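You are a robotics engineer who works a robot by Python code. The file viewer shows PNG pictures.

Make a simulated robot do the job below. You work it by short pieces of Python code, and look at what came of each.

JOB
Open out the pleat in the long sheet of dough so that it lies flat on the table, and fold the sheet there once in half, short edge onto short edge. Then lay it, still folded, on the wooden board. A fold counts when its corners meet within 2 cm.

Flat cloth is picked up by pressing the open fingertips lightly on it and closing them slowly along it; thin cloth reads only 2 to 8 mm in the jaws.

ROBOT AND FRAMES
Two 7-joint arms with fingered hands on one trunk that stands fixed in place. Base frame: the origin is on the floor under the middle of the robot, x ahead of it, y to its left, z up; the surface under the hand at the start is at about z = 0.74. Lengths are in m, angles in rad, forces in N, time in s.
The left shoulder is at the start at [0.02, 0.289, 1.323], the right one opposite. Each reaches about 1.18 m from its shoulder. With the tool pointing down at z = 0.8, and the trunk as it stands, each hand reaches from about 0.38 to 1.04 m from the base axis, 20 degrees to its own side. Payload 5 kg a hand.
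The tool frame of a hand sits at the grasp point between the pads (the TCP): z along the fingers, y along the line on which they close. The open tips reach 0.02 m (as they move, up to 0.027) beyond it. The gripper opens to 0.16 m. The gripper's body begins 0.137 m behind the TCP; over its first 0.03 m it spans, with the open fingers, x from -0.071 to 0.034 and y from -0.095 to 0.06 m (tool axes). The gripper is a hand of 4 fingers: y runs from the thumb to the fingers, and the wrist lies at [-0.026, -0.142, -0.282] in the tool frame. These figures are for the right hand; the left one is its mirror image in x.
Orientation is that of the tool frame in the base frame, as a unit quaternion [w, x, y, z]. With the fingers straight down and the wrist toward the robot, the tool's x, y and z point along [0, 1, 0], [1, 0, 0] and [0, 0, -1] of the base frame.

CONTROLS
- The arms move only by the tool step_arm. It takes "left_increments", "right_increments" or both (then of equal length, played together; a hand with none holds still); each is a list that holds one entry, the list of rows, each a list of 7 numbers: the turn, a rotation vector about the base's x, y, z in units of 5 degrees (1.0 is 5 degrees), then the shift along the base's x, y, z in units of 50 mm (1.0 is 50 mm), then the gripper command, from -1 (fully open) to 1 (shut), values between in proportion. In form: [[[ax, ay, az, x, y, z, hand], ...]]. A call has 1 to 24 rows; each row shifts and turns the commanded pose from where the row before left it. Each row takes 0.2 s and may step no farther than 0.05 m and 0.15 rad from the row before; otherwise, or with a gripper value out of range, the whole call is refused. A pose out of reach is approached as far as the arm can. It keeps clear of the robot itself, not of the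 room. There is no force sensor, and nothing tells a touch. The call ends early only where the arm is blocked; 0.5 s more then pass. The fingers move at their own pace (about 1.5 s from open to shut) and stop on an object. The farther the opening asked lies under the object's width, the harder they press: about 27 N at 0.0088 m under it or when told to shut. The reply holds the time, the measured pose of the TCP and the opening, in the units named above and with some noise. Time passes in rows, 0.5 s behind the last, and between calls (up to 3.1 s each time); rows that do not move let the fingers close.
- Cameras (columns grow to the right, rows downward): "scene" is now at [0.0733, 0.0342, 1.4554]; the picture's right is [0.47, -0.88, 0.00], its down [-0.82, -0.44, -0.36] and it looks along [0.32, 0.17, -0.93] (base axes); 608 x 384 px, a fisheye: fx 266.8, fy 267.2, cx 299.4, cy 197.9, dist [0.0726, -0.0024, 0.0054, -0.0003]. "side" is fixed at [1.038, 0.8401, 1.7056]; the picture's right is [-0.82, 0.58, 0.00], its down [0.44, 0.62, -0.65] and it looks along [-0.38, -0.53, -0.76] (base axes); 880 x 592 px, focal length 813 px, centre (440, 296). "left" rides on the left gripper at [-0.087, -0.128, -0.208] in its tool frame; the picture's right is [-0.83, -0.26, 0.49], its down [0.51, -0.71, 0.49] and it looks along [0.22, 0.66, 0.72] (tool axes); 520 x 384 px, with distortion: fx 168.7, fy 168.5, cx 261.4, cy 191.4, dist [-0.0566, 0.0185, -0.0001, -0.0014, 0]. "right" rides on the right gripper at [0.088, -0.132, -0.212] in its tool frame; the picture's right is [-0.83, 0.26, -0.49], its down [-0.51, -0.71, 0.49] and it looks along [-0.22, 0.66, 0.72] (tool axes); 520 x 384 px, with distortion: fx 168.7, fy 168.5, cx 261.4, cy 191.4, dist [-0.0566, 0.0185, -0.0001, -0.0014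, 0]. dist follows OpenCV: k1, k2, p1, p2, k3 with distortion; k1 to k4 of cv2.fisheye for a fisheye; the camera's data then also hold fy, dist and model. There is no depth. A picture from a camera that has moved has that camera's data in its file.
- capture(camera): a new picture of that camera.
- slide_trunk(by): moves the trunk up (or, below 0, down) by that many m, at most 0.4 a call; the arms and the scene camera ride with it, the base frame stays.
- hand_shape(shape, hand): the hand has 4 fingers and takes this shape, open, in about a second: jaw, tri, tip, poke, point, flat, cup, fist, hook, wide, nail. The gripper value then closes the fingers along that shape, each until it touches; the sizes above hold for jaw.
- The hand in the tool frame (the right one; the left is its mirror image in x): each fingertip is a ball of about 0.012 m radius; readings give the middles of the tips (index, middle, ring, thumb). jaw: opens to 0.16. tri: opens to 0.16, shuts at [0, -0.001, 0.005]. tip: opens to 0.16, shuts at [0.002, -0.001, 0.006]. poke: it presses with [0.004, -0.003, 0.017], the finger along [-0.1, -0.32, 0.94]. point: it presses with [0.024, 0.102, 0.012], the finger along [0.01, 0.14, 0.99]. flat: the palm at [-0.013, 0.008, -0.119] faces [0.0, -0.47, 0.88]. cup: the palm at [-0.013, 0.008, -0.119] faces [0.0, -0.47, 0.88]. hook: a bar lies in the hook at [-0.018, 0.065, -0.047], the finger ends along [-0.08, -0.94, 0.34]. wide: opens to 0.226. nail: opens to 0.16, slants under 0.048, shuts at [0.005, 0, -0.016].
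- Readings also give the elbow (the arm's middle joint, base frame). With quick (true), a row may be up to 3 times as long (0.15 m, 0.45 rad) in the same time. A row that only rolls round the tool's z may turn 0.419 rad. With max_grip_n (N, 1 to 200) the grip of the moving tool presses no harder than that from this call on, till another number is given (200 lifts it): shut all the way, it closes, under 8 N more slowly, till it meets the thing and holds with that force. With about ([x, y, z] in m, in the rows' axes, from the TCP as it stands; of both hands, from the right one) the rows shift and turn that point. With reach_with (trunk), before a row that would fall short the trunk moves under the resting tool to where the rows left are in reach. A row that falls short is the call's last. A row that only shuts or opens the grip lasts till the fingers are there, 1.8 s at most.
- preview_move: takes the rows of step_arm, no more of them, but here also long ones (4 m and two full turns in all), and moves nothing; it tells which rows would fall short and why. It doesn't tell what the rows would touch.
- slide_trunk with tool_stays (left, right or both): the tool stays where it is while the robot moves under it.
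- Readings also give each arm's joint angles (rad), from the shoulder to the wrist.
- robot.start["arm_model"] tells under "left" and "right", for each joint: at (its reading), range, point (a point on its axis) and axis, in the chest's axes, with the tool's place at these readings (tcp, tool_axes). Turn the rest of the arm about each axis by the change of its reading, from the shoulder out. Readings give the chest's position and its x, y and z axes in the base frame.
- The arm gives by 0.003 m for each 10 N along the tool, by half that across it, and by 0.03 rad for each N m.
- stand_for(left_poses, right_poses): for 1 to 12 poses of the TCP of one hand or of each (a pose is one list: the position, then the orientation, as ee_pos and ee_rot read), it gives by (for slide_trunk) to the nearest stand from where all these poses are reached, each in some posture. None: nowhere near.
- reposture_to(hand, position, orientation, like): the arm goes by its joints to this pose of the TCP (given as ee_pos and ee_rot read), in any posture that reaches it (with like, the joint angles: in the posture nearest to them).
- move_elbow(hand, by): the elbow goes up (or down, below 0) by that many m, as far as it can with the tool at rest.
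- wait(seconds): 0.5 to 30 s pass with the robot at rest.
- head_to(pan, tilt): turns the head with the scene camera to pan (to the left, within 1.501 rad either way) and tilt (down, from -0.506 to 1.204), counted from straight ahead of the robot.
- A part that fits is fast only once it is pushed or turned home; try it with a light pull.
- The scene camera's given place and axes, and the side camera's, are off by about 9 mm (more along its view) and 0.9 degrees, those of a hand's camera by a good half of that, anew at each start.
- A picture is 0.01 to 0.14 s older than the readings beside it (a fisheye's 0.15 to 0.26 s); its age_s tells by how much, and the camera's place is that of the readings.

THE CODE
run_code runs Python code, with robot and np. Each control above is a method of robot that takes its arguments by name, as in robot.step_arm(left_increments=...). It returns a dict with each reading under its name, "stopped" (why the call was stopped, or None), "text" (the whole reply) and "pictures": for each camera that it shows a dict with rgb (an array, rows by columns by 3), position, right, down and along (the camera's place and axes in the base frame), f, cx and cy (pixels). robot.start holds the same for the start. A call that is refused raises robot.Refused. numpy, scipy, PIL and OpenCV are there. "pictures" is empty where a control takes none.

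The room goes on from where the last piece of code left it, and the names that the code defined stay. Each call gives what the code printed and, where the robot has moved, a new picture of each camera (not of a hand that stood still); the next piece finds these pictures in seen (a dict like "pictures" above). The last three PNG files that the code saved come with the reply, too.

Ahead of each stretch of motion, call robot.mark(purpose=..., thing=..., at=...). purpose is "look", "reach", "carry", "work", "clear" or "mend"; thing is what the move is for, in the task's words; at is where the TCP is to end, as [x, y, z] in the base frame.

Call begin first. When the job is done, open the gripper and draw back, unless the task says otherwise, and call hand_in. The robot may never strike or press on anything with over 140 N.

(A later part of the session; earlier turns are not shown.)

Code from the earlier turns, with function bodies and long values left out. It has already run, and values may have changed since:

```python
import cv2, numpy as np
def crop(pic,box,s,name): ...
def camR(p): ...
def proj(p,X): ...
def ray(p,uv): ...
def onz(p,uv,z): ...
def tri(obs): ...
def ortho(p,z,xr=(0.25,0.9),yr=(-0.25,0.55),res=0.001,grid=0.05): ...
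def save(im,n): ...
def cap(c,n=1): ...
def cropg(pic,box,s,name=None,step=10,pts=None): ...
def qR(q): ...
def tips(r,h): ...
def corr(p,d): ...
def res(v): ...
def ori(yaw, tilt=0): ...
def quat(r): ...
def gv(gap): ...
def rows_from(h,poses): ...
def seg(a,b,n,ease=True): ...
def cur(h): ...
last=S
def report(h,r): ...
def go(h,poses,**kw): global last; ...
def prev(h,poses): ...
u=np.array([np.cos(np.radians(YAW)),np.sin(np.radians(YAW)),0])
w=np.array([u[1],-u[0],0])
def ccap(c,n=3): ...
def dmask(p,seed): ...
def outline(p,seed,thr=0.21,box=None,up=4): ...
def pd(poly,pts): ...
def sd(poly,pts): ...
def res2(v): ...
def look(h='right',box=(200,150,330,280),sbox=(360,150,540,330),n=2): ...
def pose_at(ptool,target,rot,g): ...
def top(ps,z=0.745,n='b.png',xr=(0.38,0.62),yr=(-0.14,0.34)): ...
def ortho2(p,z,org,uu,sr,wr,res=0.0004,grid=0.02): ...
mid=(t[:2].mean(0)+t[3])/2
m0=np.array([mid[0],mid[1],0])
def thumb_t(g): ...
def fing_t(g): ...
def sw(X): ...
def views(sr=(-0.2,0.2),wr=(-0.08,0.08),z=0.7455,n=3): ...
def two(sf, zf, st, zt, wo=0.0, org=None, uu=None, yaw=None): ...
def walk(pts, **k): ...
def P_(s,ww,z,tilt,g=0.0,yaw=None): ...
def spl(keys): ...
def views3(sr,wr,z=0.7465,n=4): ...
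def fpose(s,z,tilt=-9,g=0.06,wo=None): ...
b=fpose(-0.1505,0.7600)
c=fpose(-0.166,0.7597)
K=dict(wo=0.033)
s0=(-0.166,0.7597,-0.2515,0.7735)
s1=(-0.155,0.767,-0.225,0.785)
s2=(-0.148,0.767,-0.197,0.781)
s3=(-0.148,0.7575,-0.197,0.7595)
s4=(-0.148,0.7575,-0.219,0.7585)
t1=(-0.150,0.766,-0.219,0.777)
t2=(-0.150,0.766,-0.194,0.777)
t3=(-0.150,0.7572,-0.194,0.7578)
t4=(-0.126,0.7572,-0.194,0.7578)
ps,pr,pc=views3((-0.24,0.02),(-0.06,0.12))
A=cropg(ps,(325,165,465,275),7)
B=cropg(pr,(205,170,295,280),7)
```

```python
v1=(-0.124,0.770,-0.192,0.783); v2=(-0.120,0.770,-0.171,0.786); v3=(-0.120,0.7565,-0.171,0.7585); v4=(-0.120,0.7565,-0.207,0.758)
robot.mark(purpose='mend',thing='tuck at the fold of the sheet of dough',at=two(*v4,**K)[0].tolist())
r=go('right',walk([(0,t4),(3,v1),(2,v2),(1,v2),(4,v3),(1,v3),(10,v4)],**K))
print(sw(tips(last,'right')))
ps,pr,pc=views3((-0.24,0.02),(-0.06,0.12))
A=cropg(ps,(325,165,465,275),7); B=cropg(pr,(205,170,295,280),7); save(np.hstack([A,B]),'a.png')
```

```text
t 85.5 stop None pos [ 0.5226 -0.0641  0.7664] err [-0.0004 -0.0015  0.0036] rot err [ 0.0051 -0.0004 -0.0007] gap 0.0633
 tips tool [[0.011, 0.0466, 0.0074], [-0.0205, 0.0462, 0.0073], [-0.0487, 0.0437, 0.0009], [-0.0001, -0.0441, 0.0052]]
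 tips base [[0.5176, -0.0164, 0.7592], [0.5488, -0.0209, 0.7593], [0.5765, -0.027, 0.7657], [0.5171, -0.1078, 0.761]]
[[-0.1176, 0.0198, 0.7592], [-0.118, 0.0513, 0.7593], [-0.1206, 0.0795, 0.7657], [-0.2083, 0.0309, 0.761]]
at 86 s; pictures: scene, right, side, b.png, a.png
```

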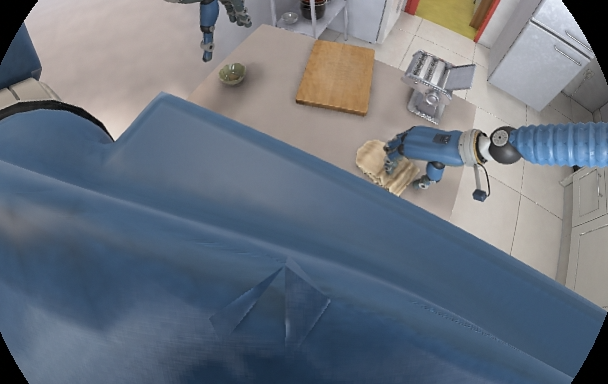

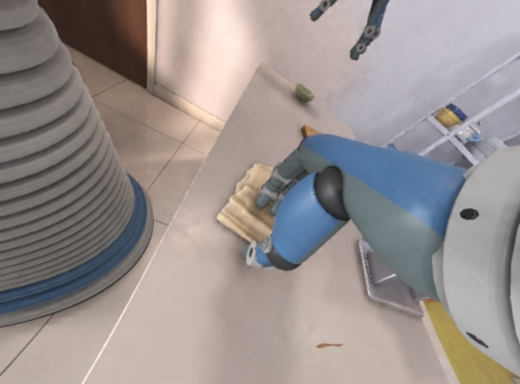

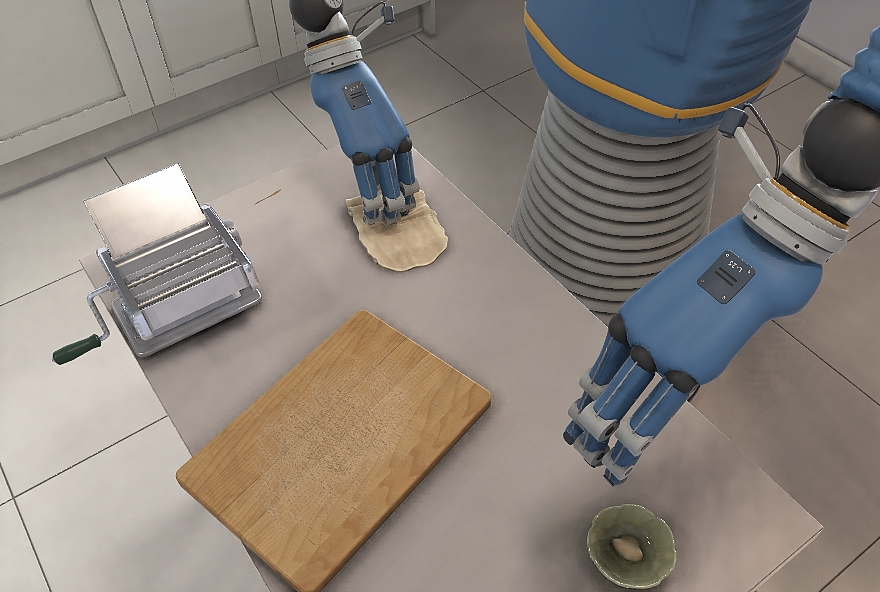

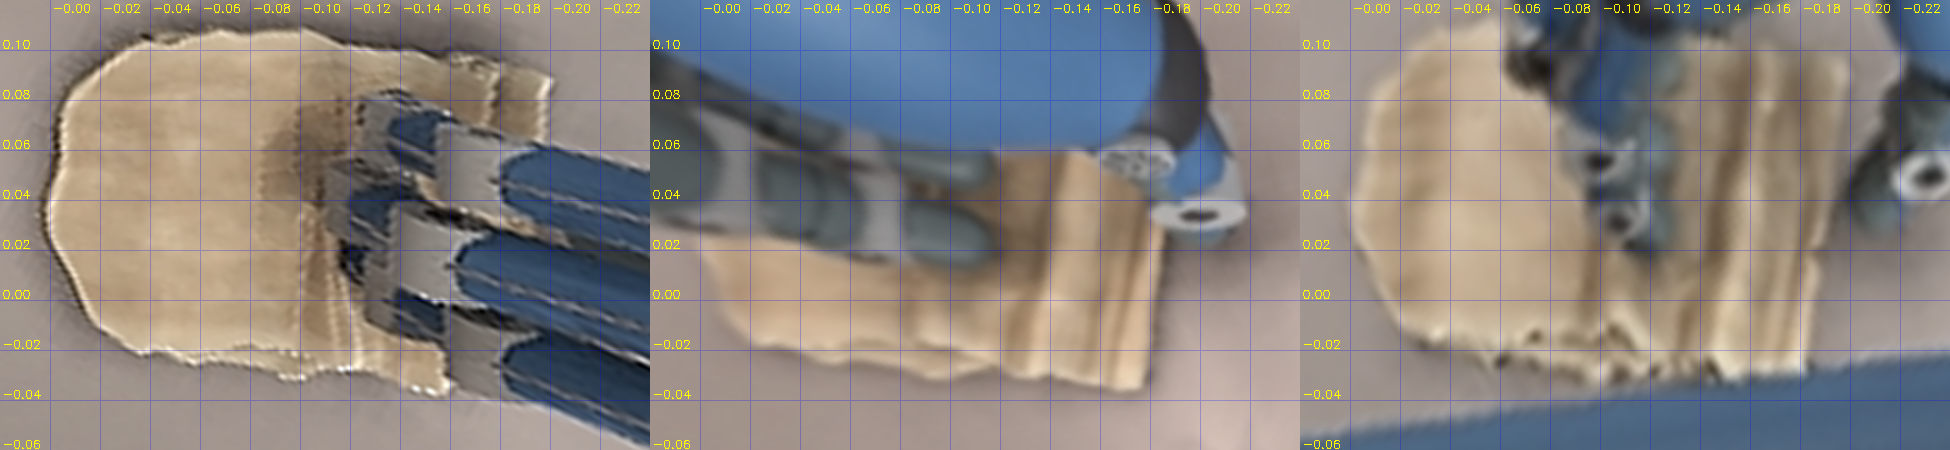

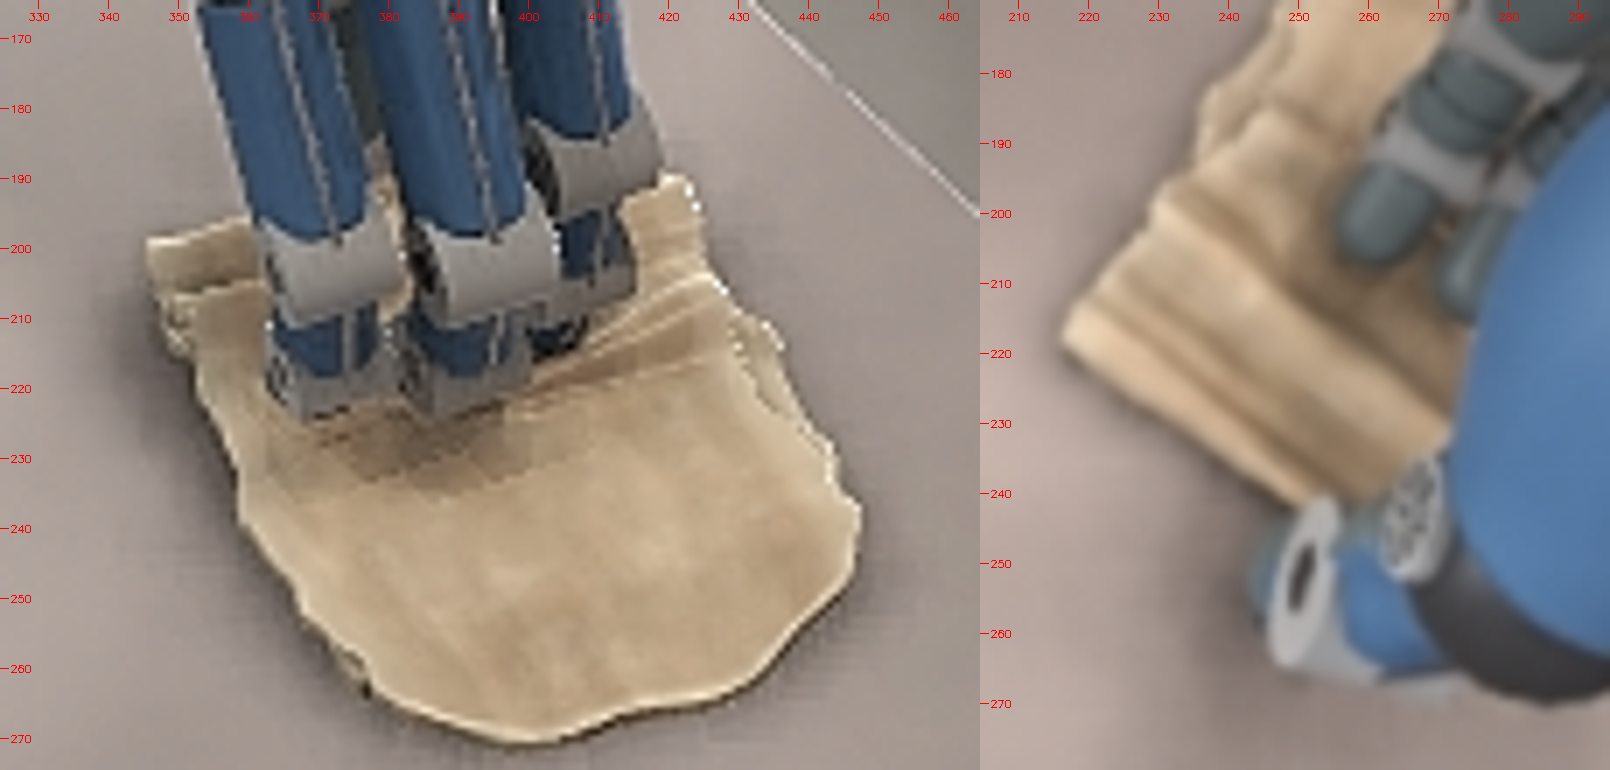

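```python
ps,pr,pc=views3((-0.28,0.08),(-0.08,0.16),0.747)
save(ps['rgb'],'s.png'); save(pr['rgb'],'r.png')
print(cur('right'))
```

```text
(array([ 0.523 , -0.0626,  0.7628]), Rotation.from_matrix(array([[-0.9919,  0.1271, -0.0001],
                            [ 0.1271,  0.9919, -0.0011],
                            [ 0.    , -0.0012, -1.    ]])), np.float64(0.061312930073639055))
at 86 s; pictures: s.png, r.png
```

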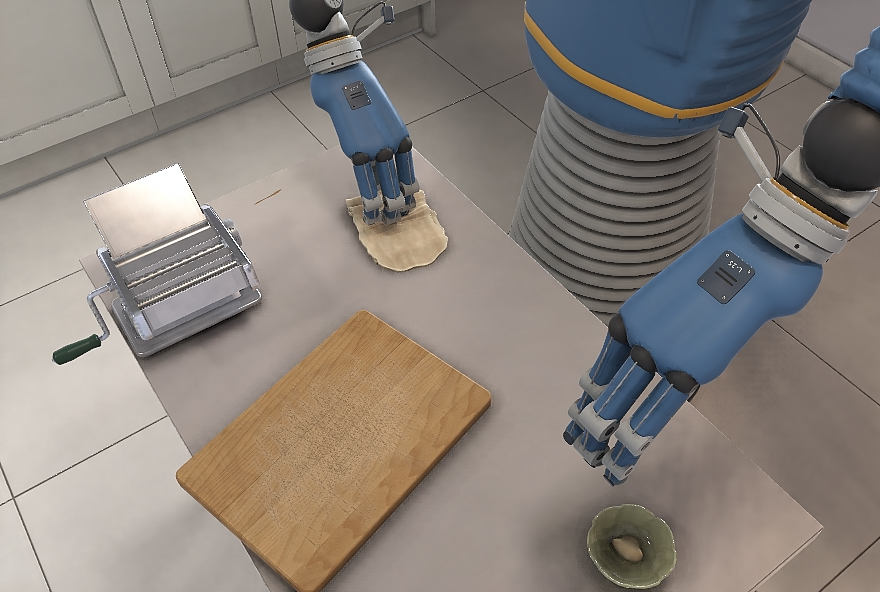

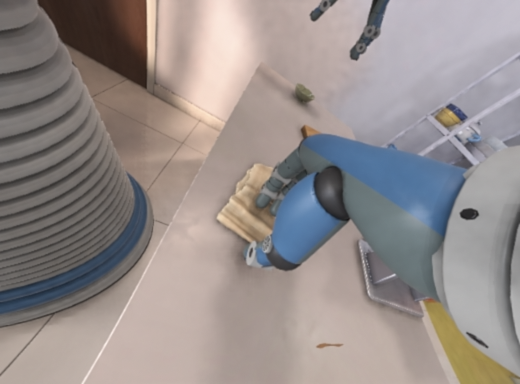

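View b.png

```text
The path b.png is not an absolute path, it should start with `/`. Maybe you meant /b.png?
```

```python
import os; print(os.getcwd())
cropg(ps,(330,160,470,290),7,'c1.png')
cropg(pr,(200,140,320,280),7,'c2.png')
ps,pr,pc=views3((-0.28,0.08),(-0.08,0.16),0.747)
```

```text
/workdir/runs/start0
at 86 s; pictures: c1.png, c2.png
```

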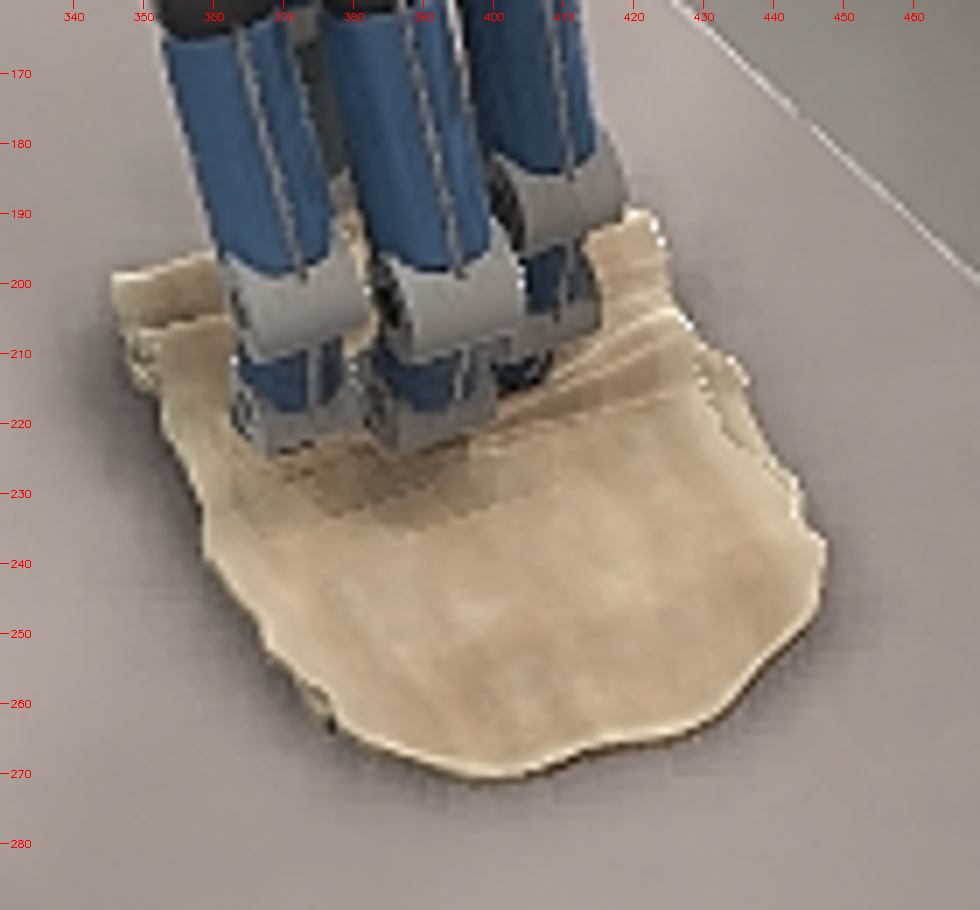

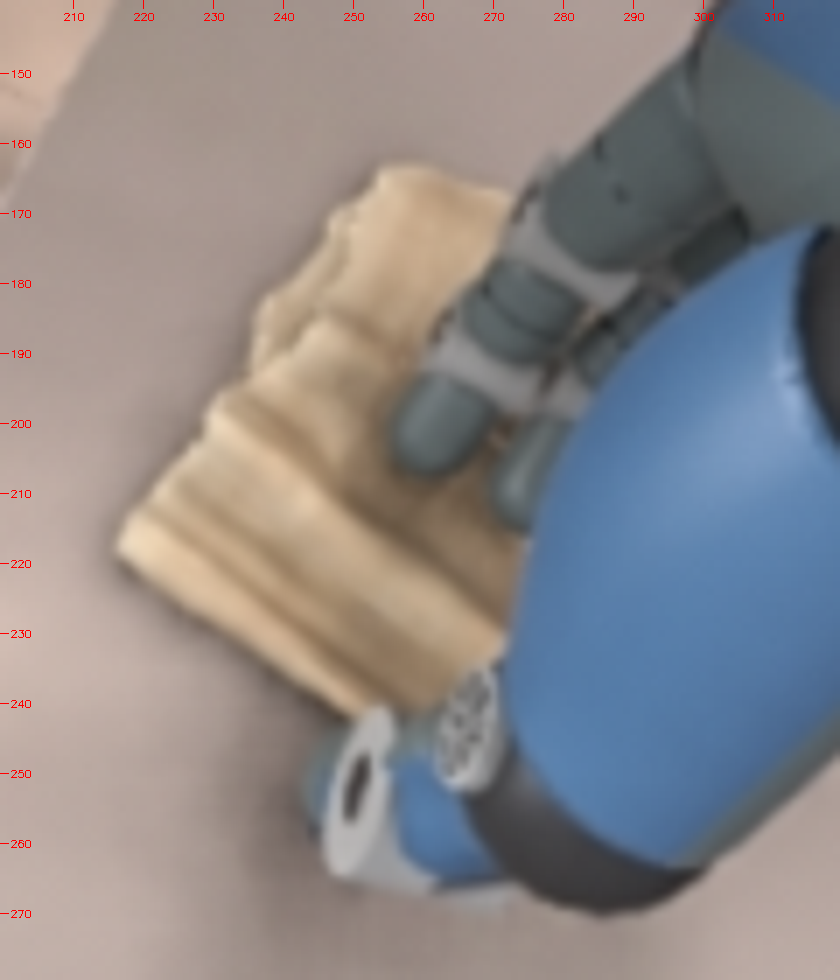

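```python
ps0=ccap('side',6); pr0=ccap('right',6); pc0=ccap('scene',6)
kw=dict(sr=(-0.24,0.04),wr=(-0.06,0.14),res=0.0004,grid=0.02)
save(np.hstack([ortho2(p,0.747,mid,u,**kw) for p in (ps0,pc0)]),'b1.png')
cropg(pc0,(330,120,470,250),7,'c3.png')
save(pc0['rgb'],'c4.png')
print(m0,mid,u,w)
print(np.round([[*sw(t),t[2]] for t in tips(last,'right')],4))
```

```text
[0.5129 0.1027 0.    ] [0.5129 0.1027 0.7576] [0.1271 0.9919 0.    ] [ 0.9919 -0.1271  0.    ]
Traceback (most recent call last):
  File "code49", line 7, in <module>
    print(np.round([[*sw(t),t[2]] for t in tips(last,'right')],4))
          ~~~~~~~~^^^^^^^^^^^^^^^^^^^^^^^^^^^^^^^^^^^^^^^^^^^^^^^
ValueError: setting an array element with a sequence. The requested array has an inhomogeneous shape after 2 dimensions. The detected shape was (4, 2) + inhomogeneous part.
at 86 s; pictures: b1.png, c3.png, c4.png
```

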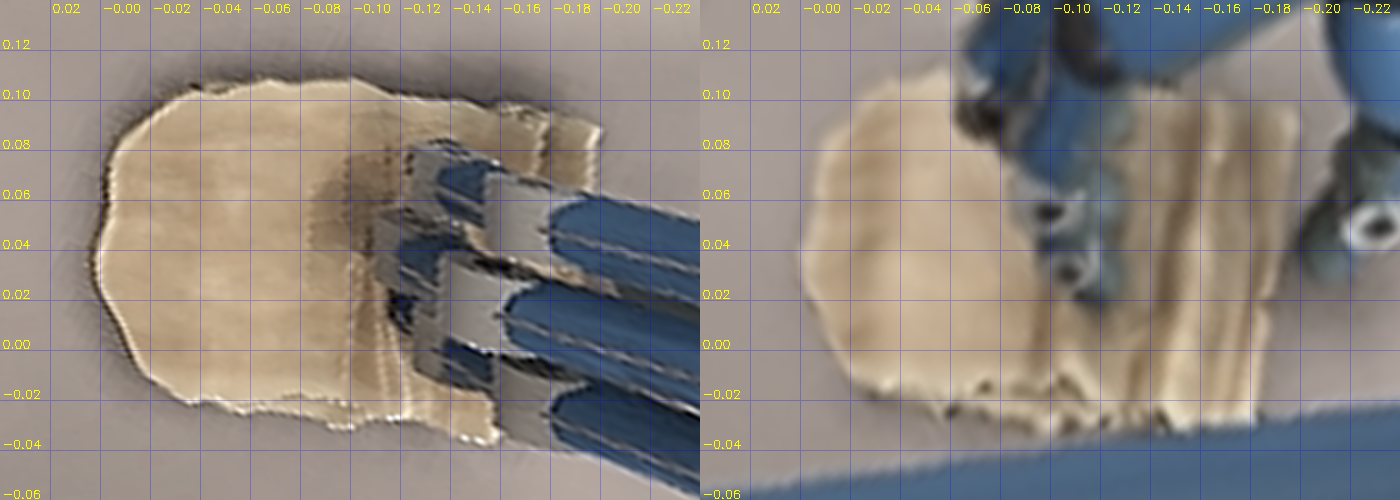

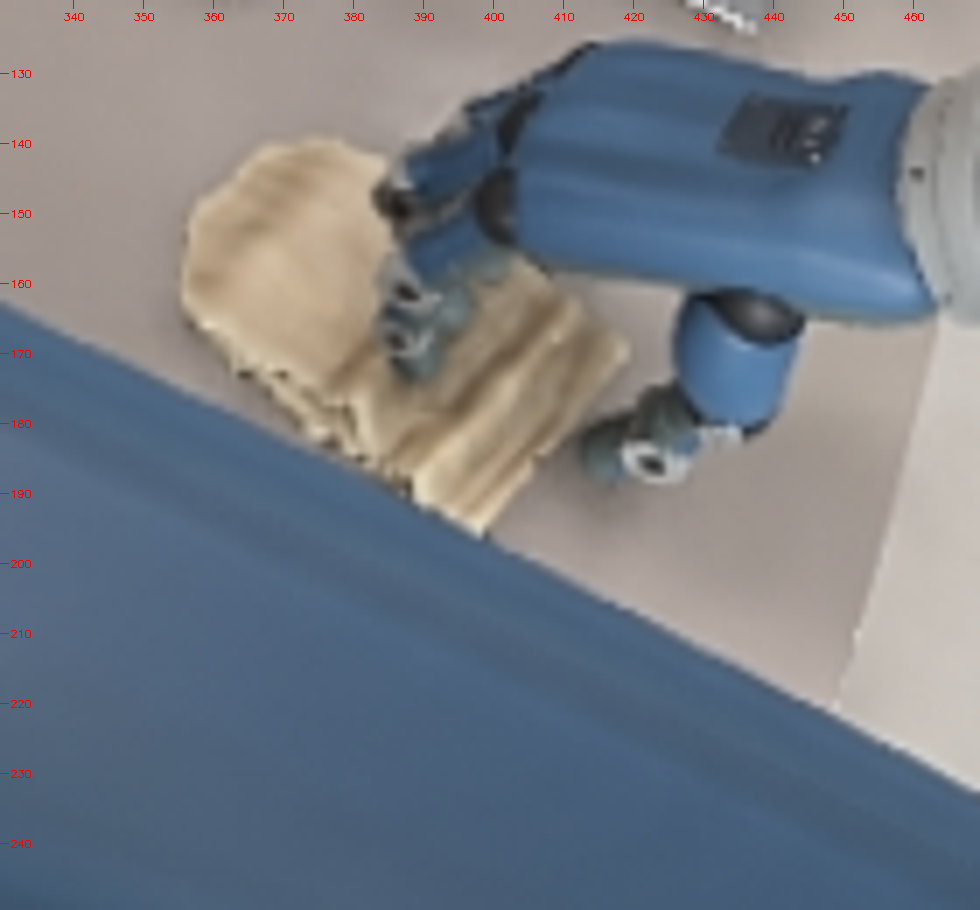

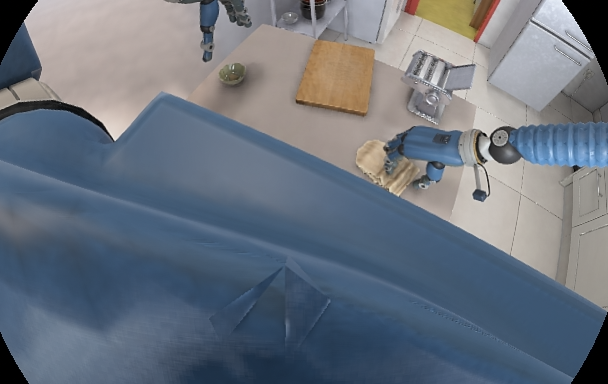

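```python
robot.mark(purpose='mend',thing='fold of the dough sheet',at=[0.521,-0.072,0.768])
K=dict(wo=0.033)
p0=(-0.120,0.7565,-0.207,0.758)
p1=(-0.122,0.7630,-0.204,0.7565)
p2=(-0.150,0.7630,-0.201,0.7555)
r=go('right',walk([(0,p0),(2,p1),(6,p2)],**K))
def tipsw(r,h='right'):
    T=tips(r,h); return np.round(np.c_[(T-m0)@u,(T-m0)@w,T[:,2]],4)
print(tipsw(r))
def show(sr=(-0.24,0.04),wr=(-0.06,0.14),rb=(200,140,320,280),z=0.747):
    ps=ccap('side',5); pr=ccap('right',5); pc=ccap('scene',5)
    kw=dict(sr=sr,wr=wr,res=0.0004,grid=0.02)
    save(np.hstack([ortho2(p,z,mid,u,**kw) for p in (ps,pc)]),'b1.png')
    cropg(pr,rb,7,'c2.png'); return ps,pr,pc
ps,pr,pc=show()
```

```text
t 87.8 stop None pos [ 0.5203 -0.0781  0.7664] err [-0.001  -0.0027  0.0015] rot err [-0.0004  0.0026  0.005 ] gap 0.0275
 tips tool [[0.0109, 0.0251, 0.0067], [-0.0188, 0.0251, 0.0062], [-0.0487, 0.0235, 0.0011], [0.0, -0.0268, 0.0049]]
 tips base [[0.5126, -0.0511, 0.7641], [0.5421, -0.0548, 0.7646], [0.5715, -0.0609, 0.7692], [0.5172, -0.1035, 0.757]]
[[-0.1526  0.0193  0.7641]
 [-0.1525  0.049   0.7646]
 [-0.1548  0.0789  0.7692]
 [-0.204   0.0304  0.757 ]]
at 88 s; pictures: scene, right, side, b1.png, c2.png
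```

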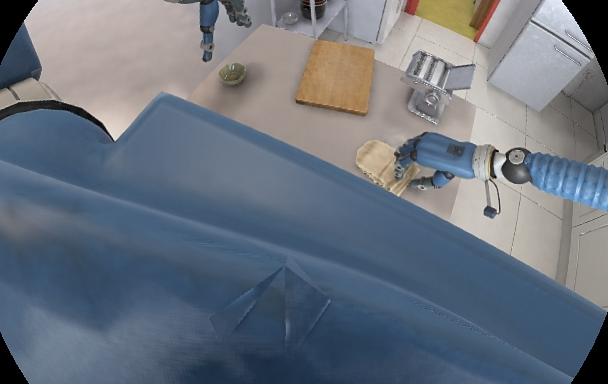

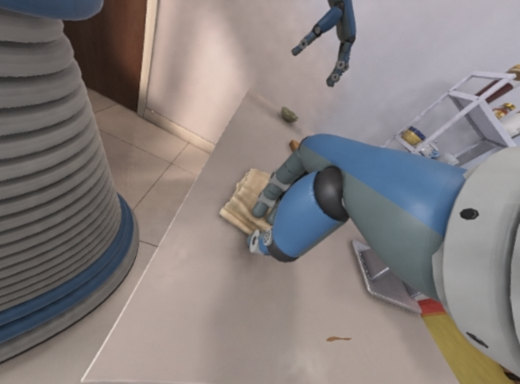

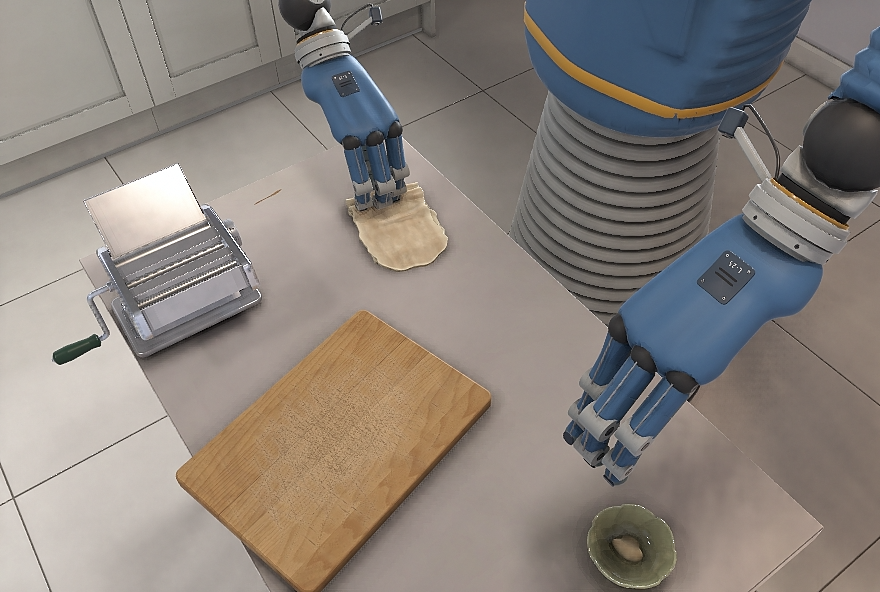

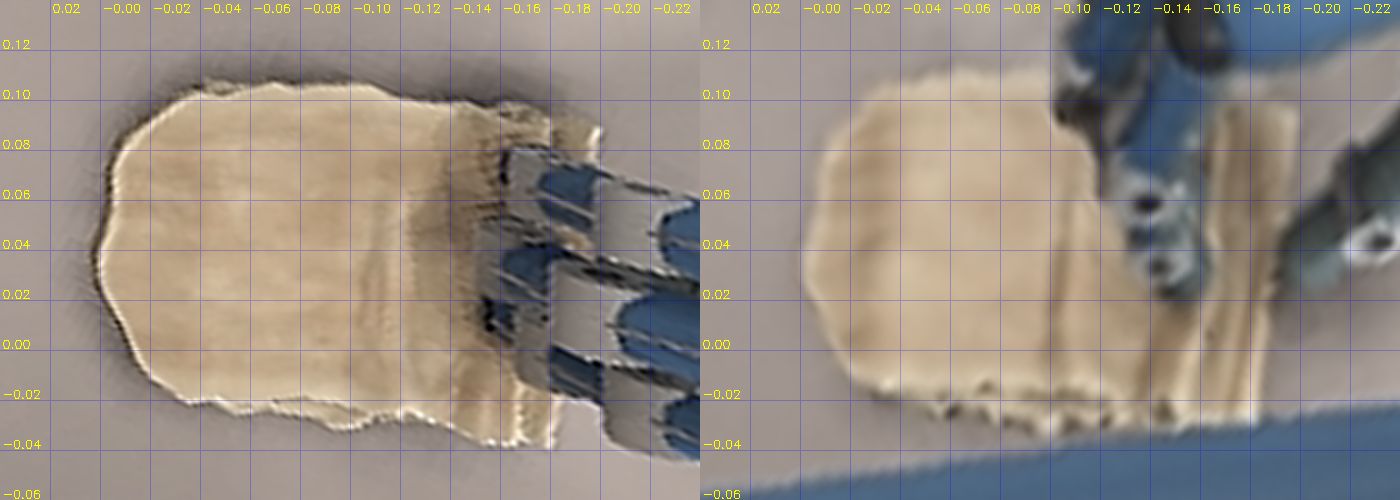

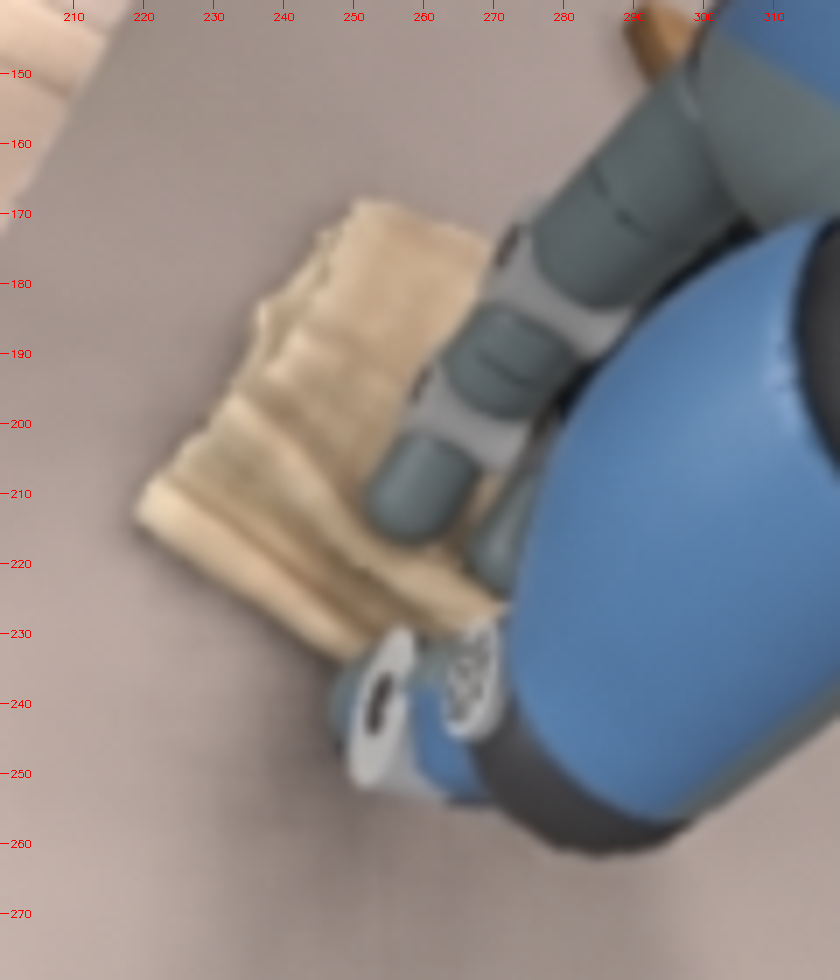

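```python
robot.mark(purpose='mend',thing='top short edge of the folded dough sheet',at=[0.545,0.065,0.761])
K=dict(wo=0.033)
keys=[(0,-0.150,0.7630,-0.201,0.7555),(2,-0.140,0.782,-0.190,0.780),(4,-0.075,0.790,-0.122,0.791),(6,-0.012,0.780,-0.053,0.785),(8,0.002,0.762,-0.038,0.769),(10,0.002,0.7525,-0.038,0.7595),(14,-0.010,0.7525,-0.050,0.7595)]
ps_=[two(*k,**K) for k in spl(keys)]
r=go('right',ps_)
print(tipsw(r))
ps,pr,pc=show(sr=(-0.24,0.04))
```

```text
t 91.3 stop None pos [0.5405 0.0697 0.7628] err [ 0.0005 -0.0009  0.0014] rot err [0.0028 0.0051 0.0007] gap 0.0138
 tips tool [[0.01, 0.0195, 0.0065], [-0.0197, 0.0197, 0.0062], [-0.049, 0.0209, 0.0019], [0.0006, -0.0209, 0.0045]]
 tips base [[0.5329, 0.0893, 0.7538], [0.5624, 0.0857, 0.7539], [0.5917, 0.0838, 0.7578], [0.5372, 0.0486, 0.7612]]
[[-0.0108  0.0215  0.7538]
 [-0.0106  0.0512  0.7539]
 [-0.0088  0.0805  0.7578]
 [-0.0506  0.031   0.7612]]
at 91 s; pictures: scene, right, side, b1.png, c2.png
```

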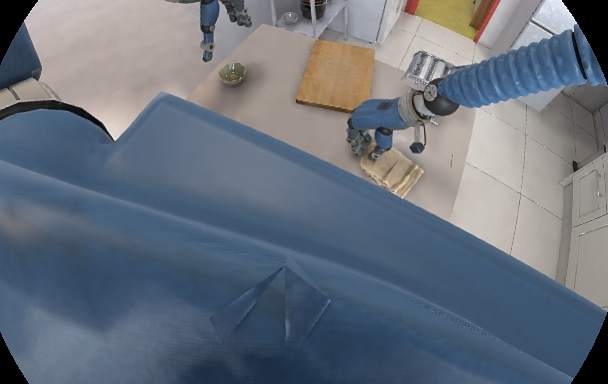

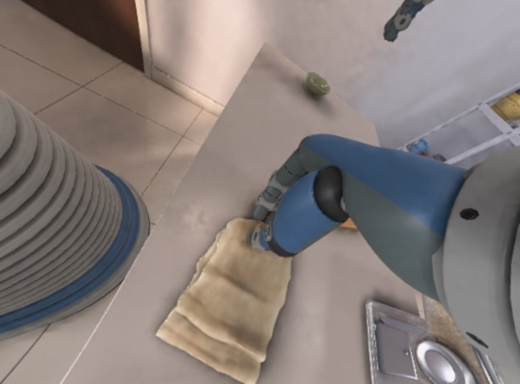

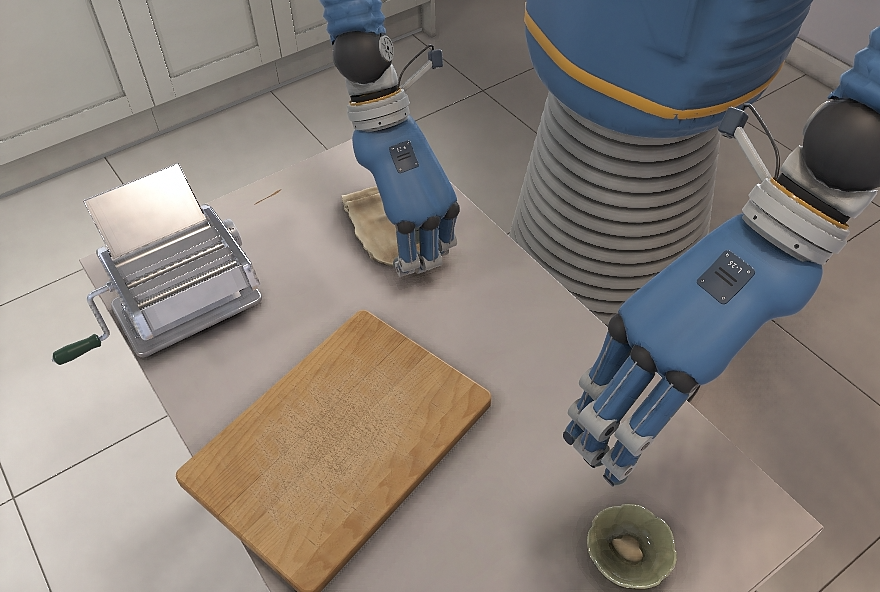

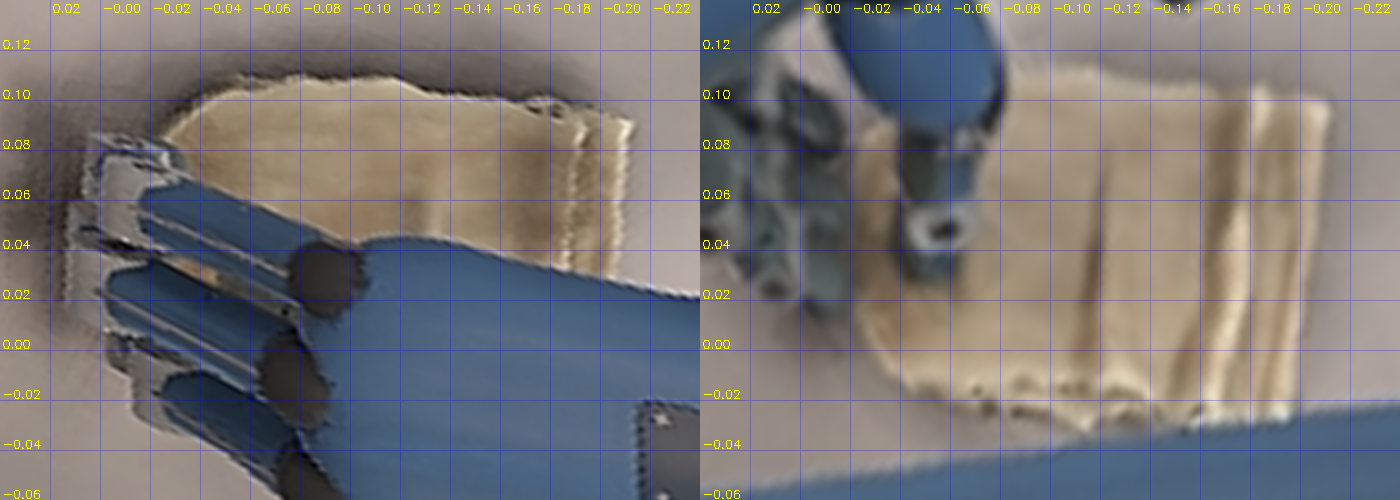

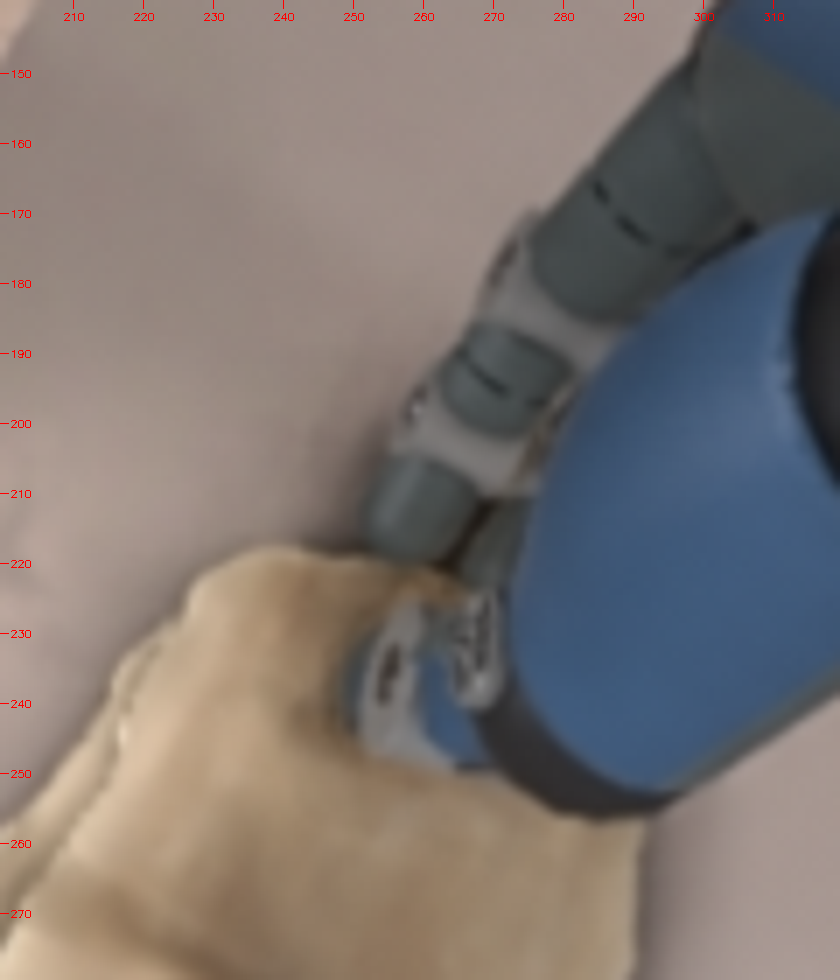

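```python
robot.mark(purpose='mend',thing='top short edge of the folded dough sheet',at=[0.533,-0.008,0.760])
K=dict(wo=0.033)
keys=[(0,-0.010,0.7525,-0.050,0.7595),(2,-0.008,0.7535,-0.075,0.772),(5,-0.008,0.7535,-0.135,0.779),(8,-0.009,0.7535,-0.190,0.773),(10,-0.010,0.7525,-0.194,0.7570),(11,-0.010,0.7525,-0.194,0.7565),(16,-0.024,0.7525,-0.194,0.7565)]
r=go('right',[two(*k,**K) for k in spl(keys)])
print(tipsw(r))
ps,pr,pc=show(sr=(-0.24,0.04),rb=(170,150,310,290))
```

```text
t 100.0 stop None pos [ 0.5283 -0.0108  0.762 ] err [-0.0016 -0.0024  0.0019] rot err [-0.0065  0.0035  0.0033] gap 0.143
 tips tool [[0.0096, 0.0846, 0.0067], [-0.0188, 0.0834, 0.0053], [-0.0476, 0.086, 0.0001], [0.0017, -0.0809, 0.0057]]
 tips base [[0.5292, 0.0742, 0.7534], [0.5572, 0.0695, 0.7548], [0.5862, 0.0686, 0.7599], [0.5166, -0.091, 0.7581]]
[[-0.0262  0.0198  0.7534]
 [-0.0273  0.0482  0.7548]
 [-0.0245  0.077   0.7599]
 [-0.1916  0.0283  0.7581]]
at 100 s; pictures: scene, right, side, b1.png, c2.png
```

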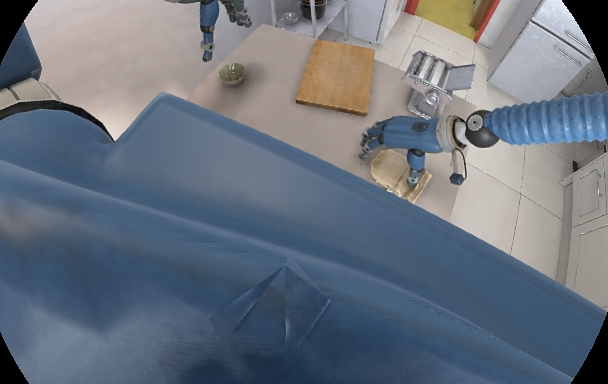

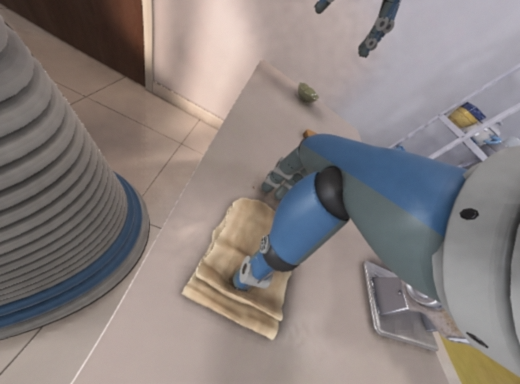

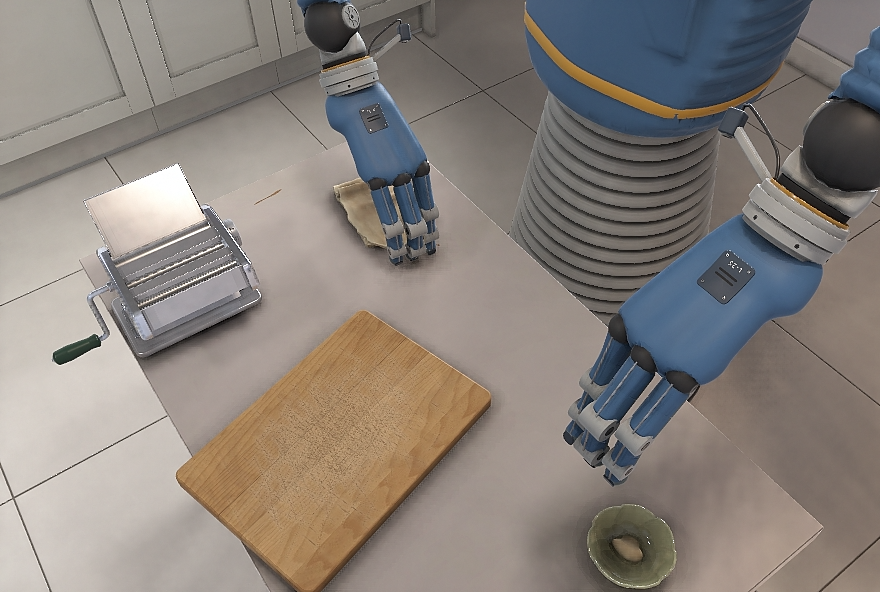

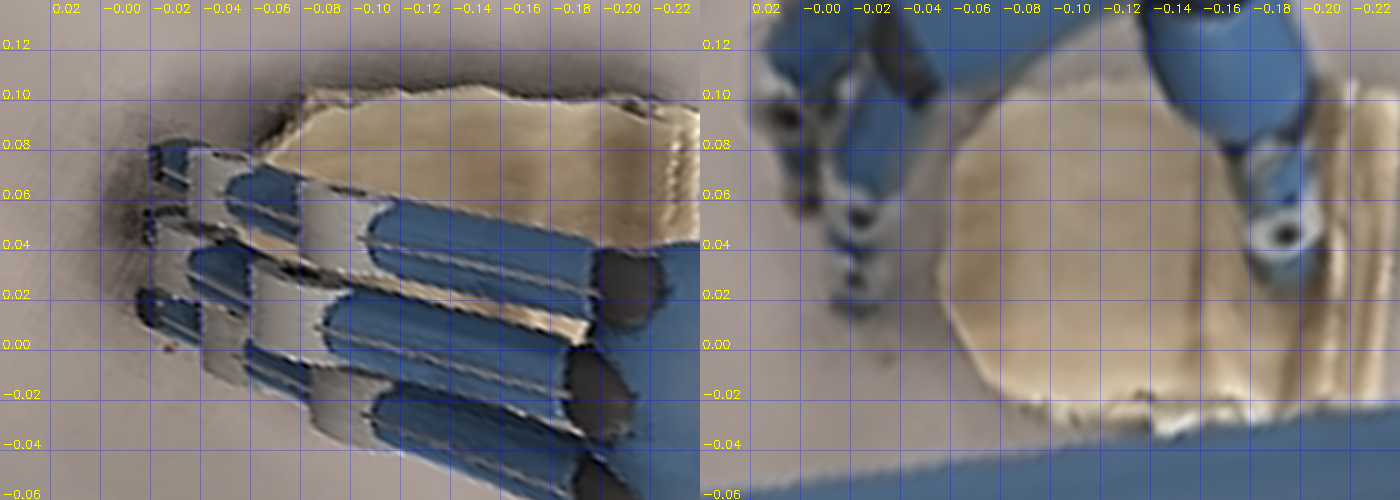

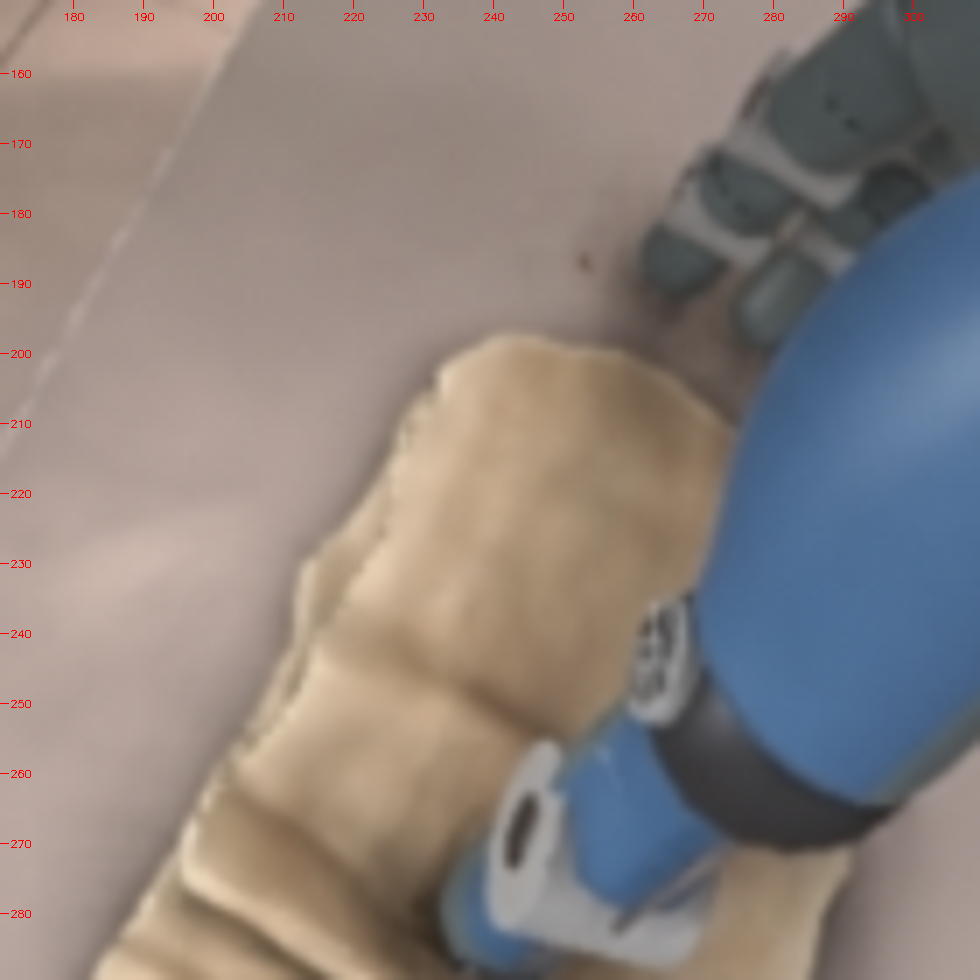

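```python
ps,pr,pc=show(sr=(-0.295,-0.015),rb=(170,185,310,345))
cropg(ps,(325,165,425,265),9,'c1.png')
```

```text
at 100 s; pictures: b1.png, c2.png, c1.png
```

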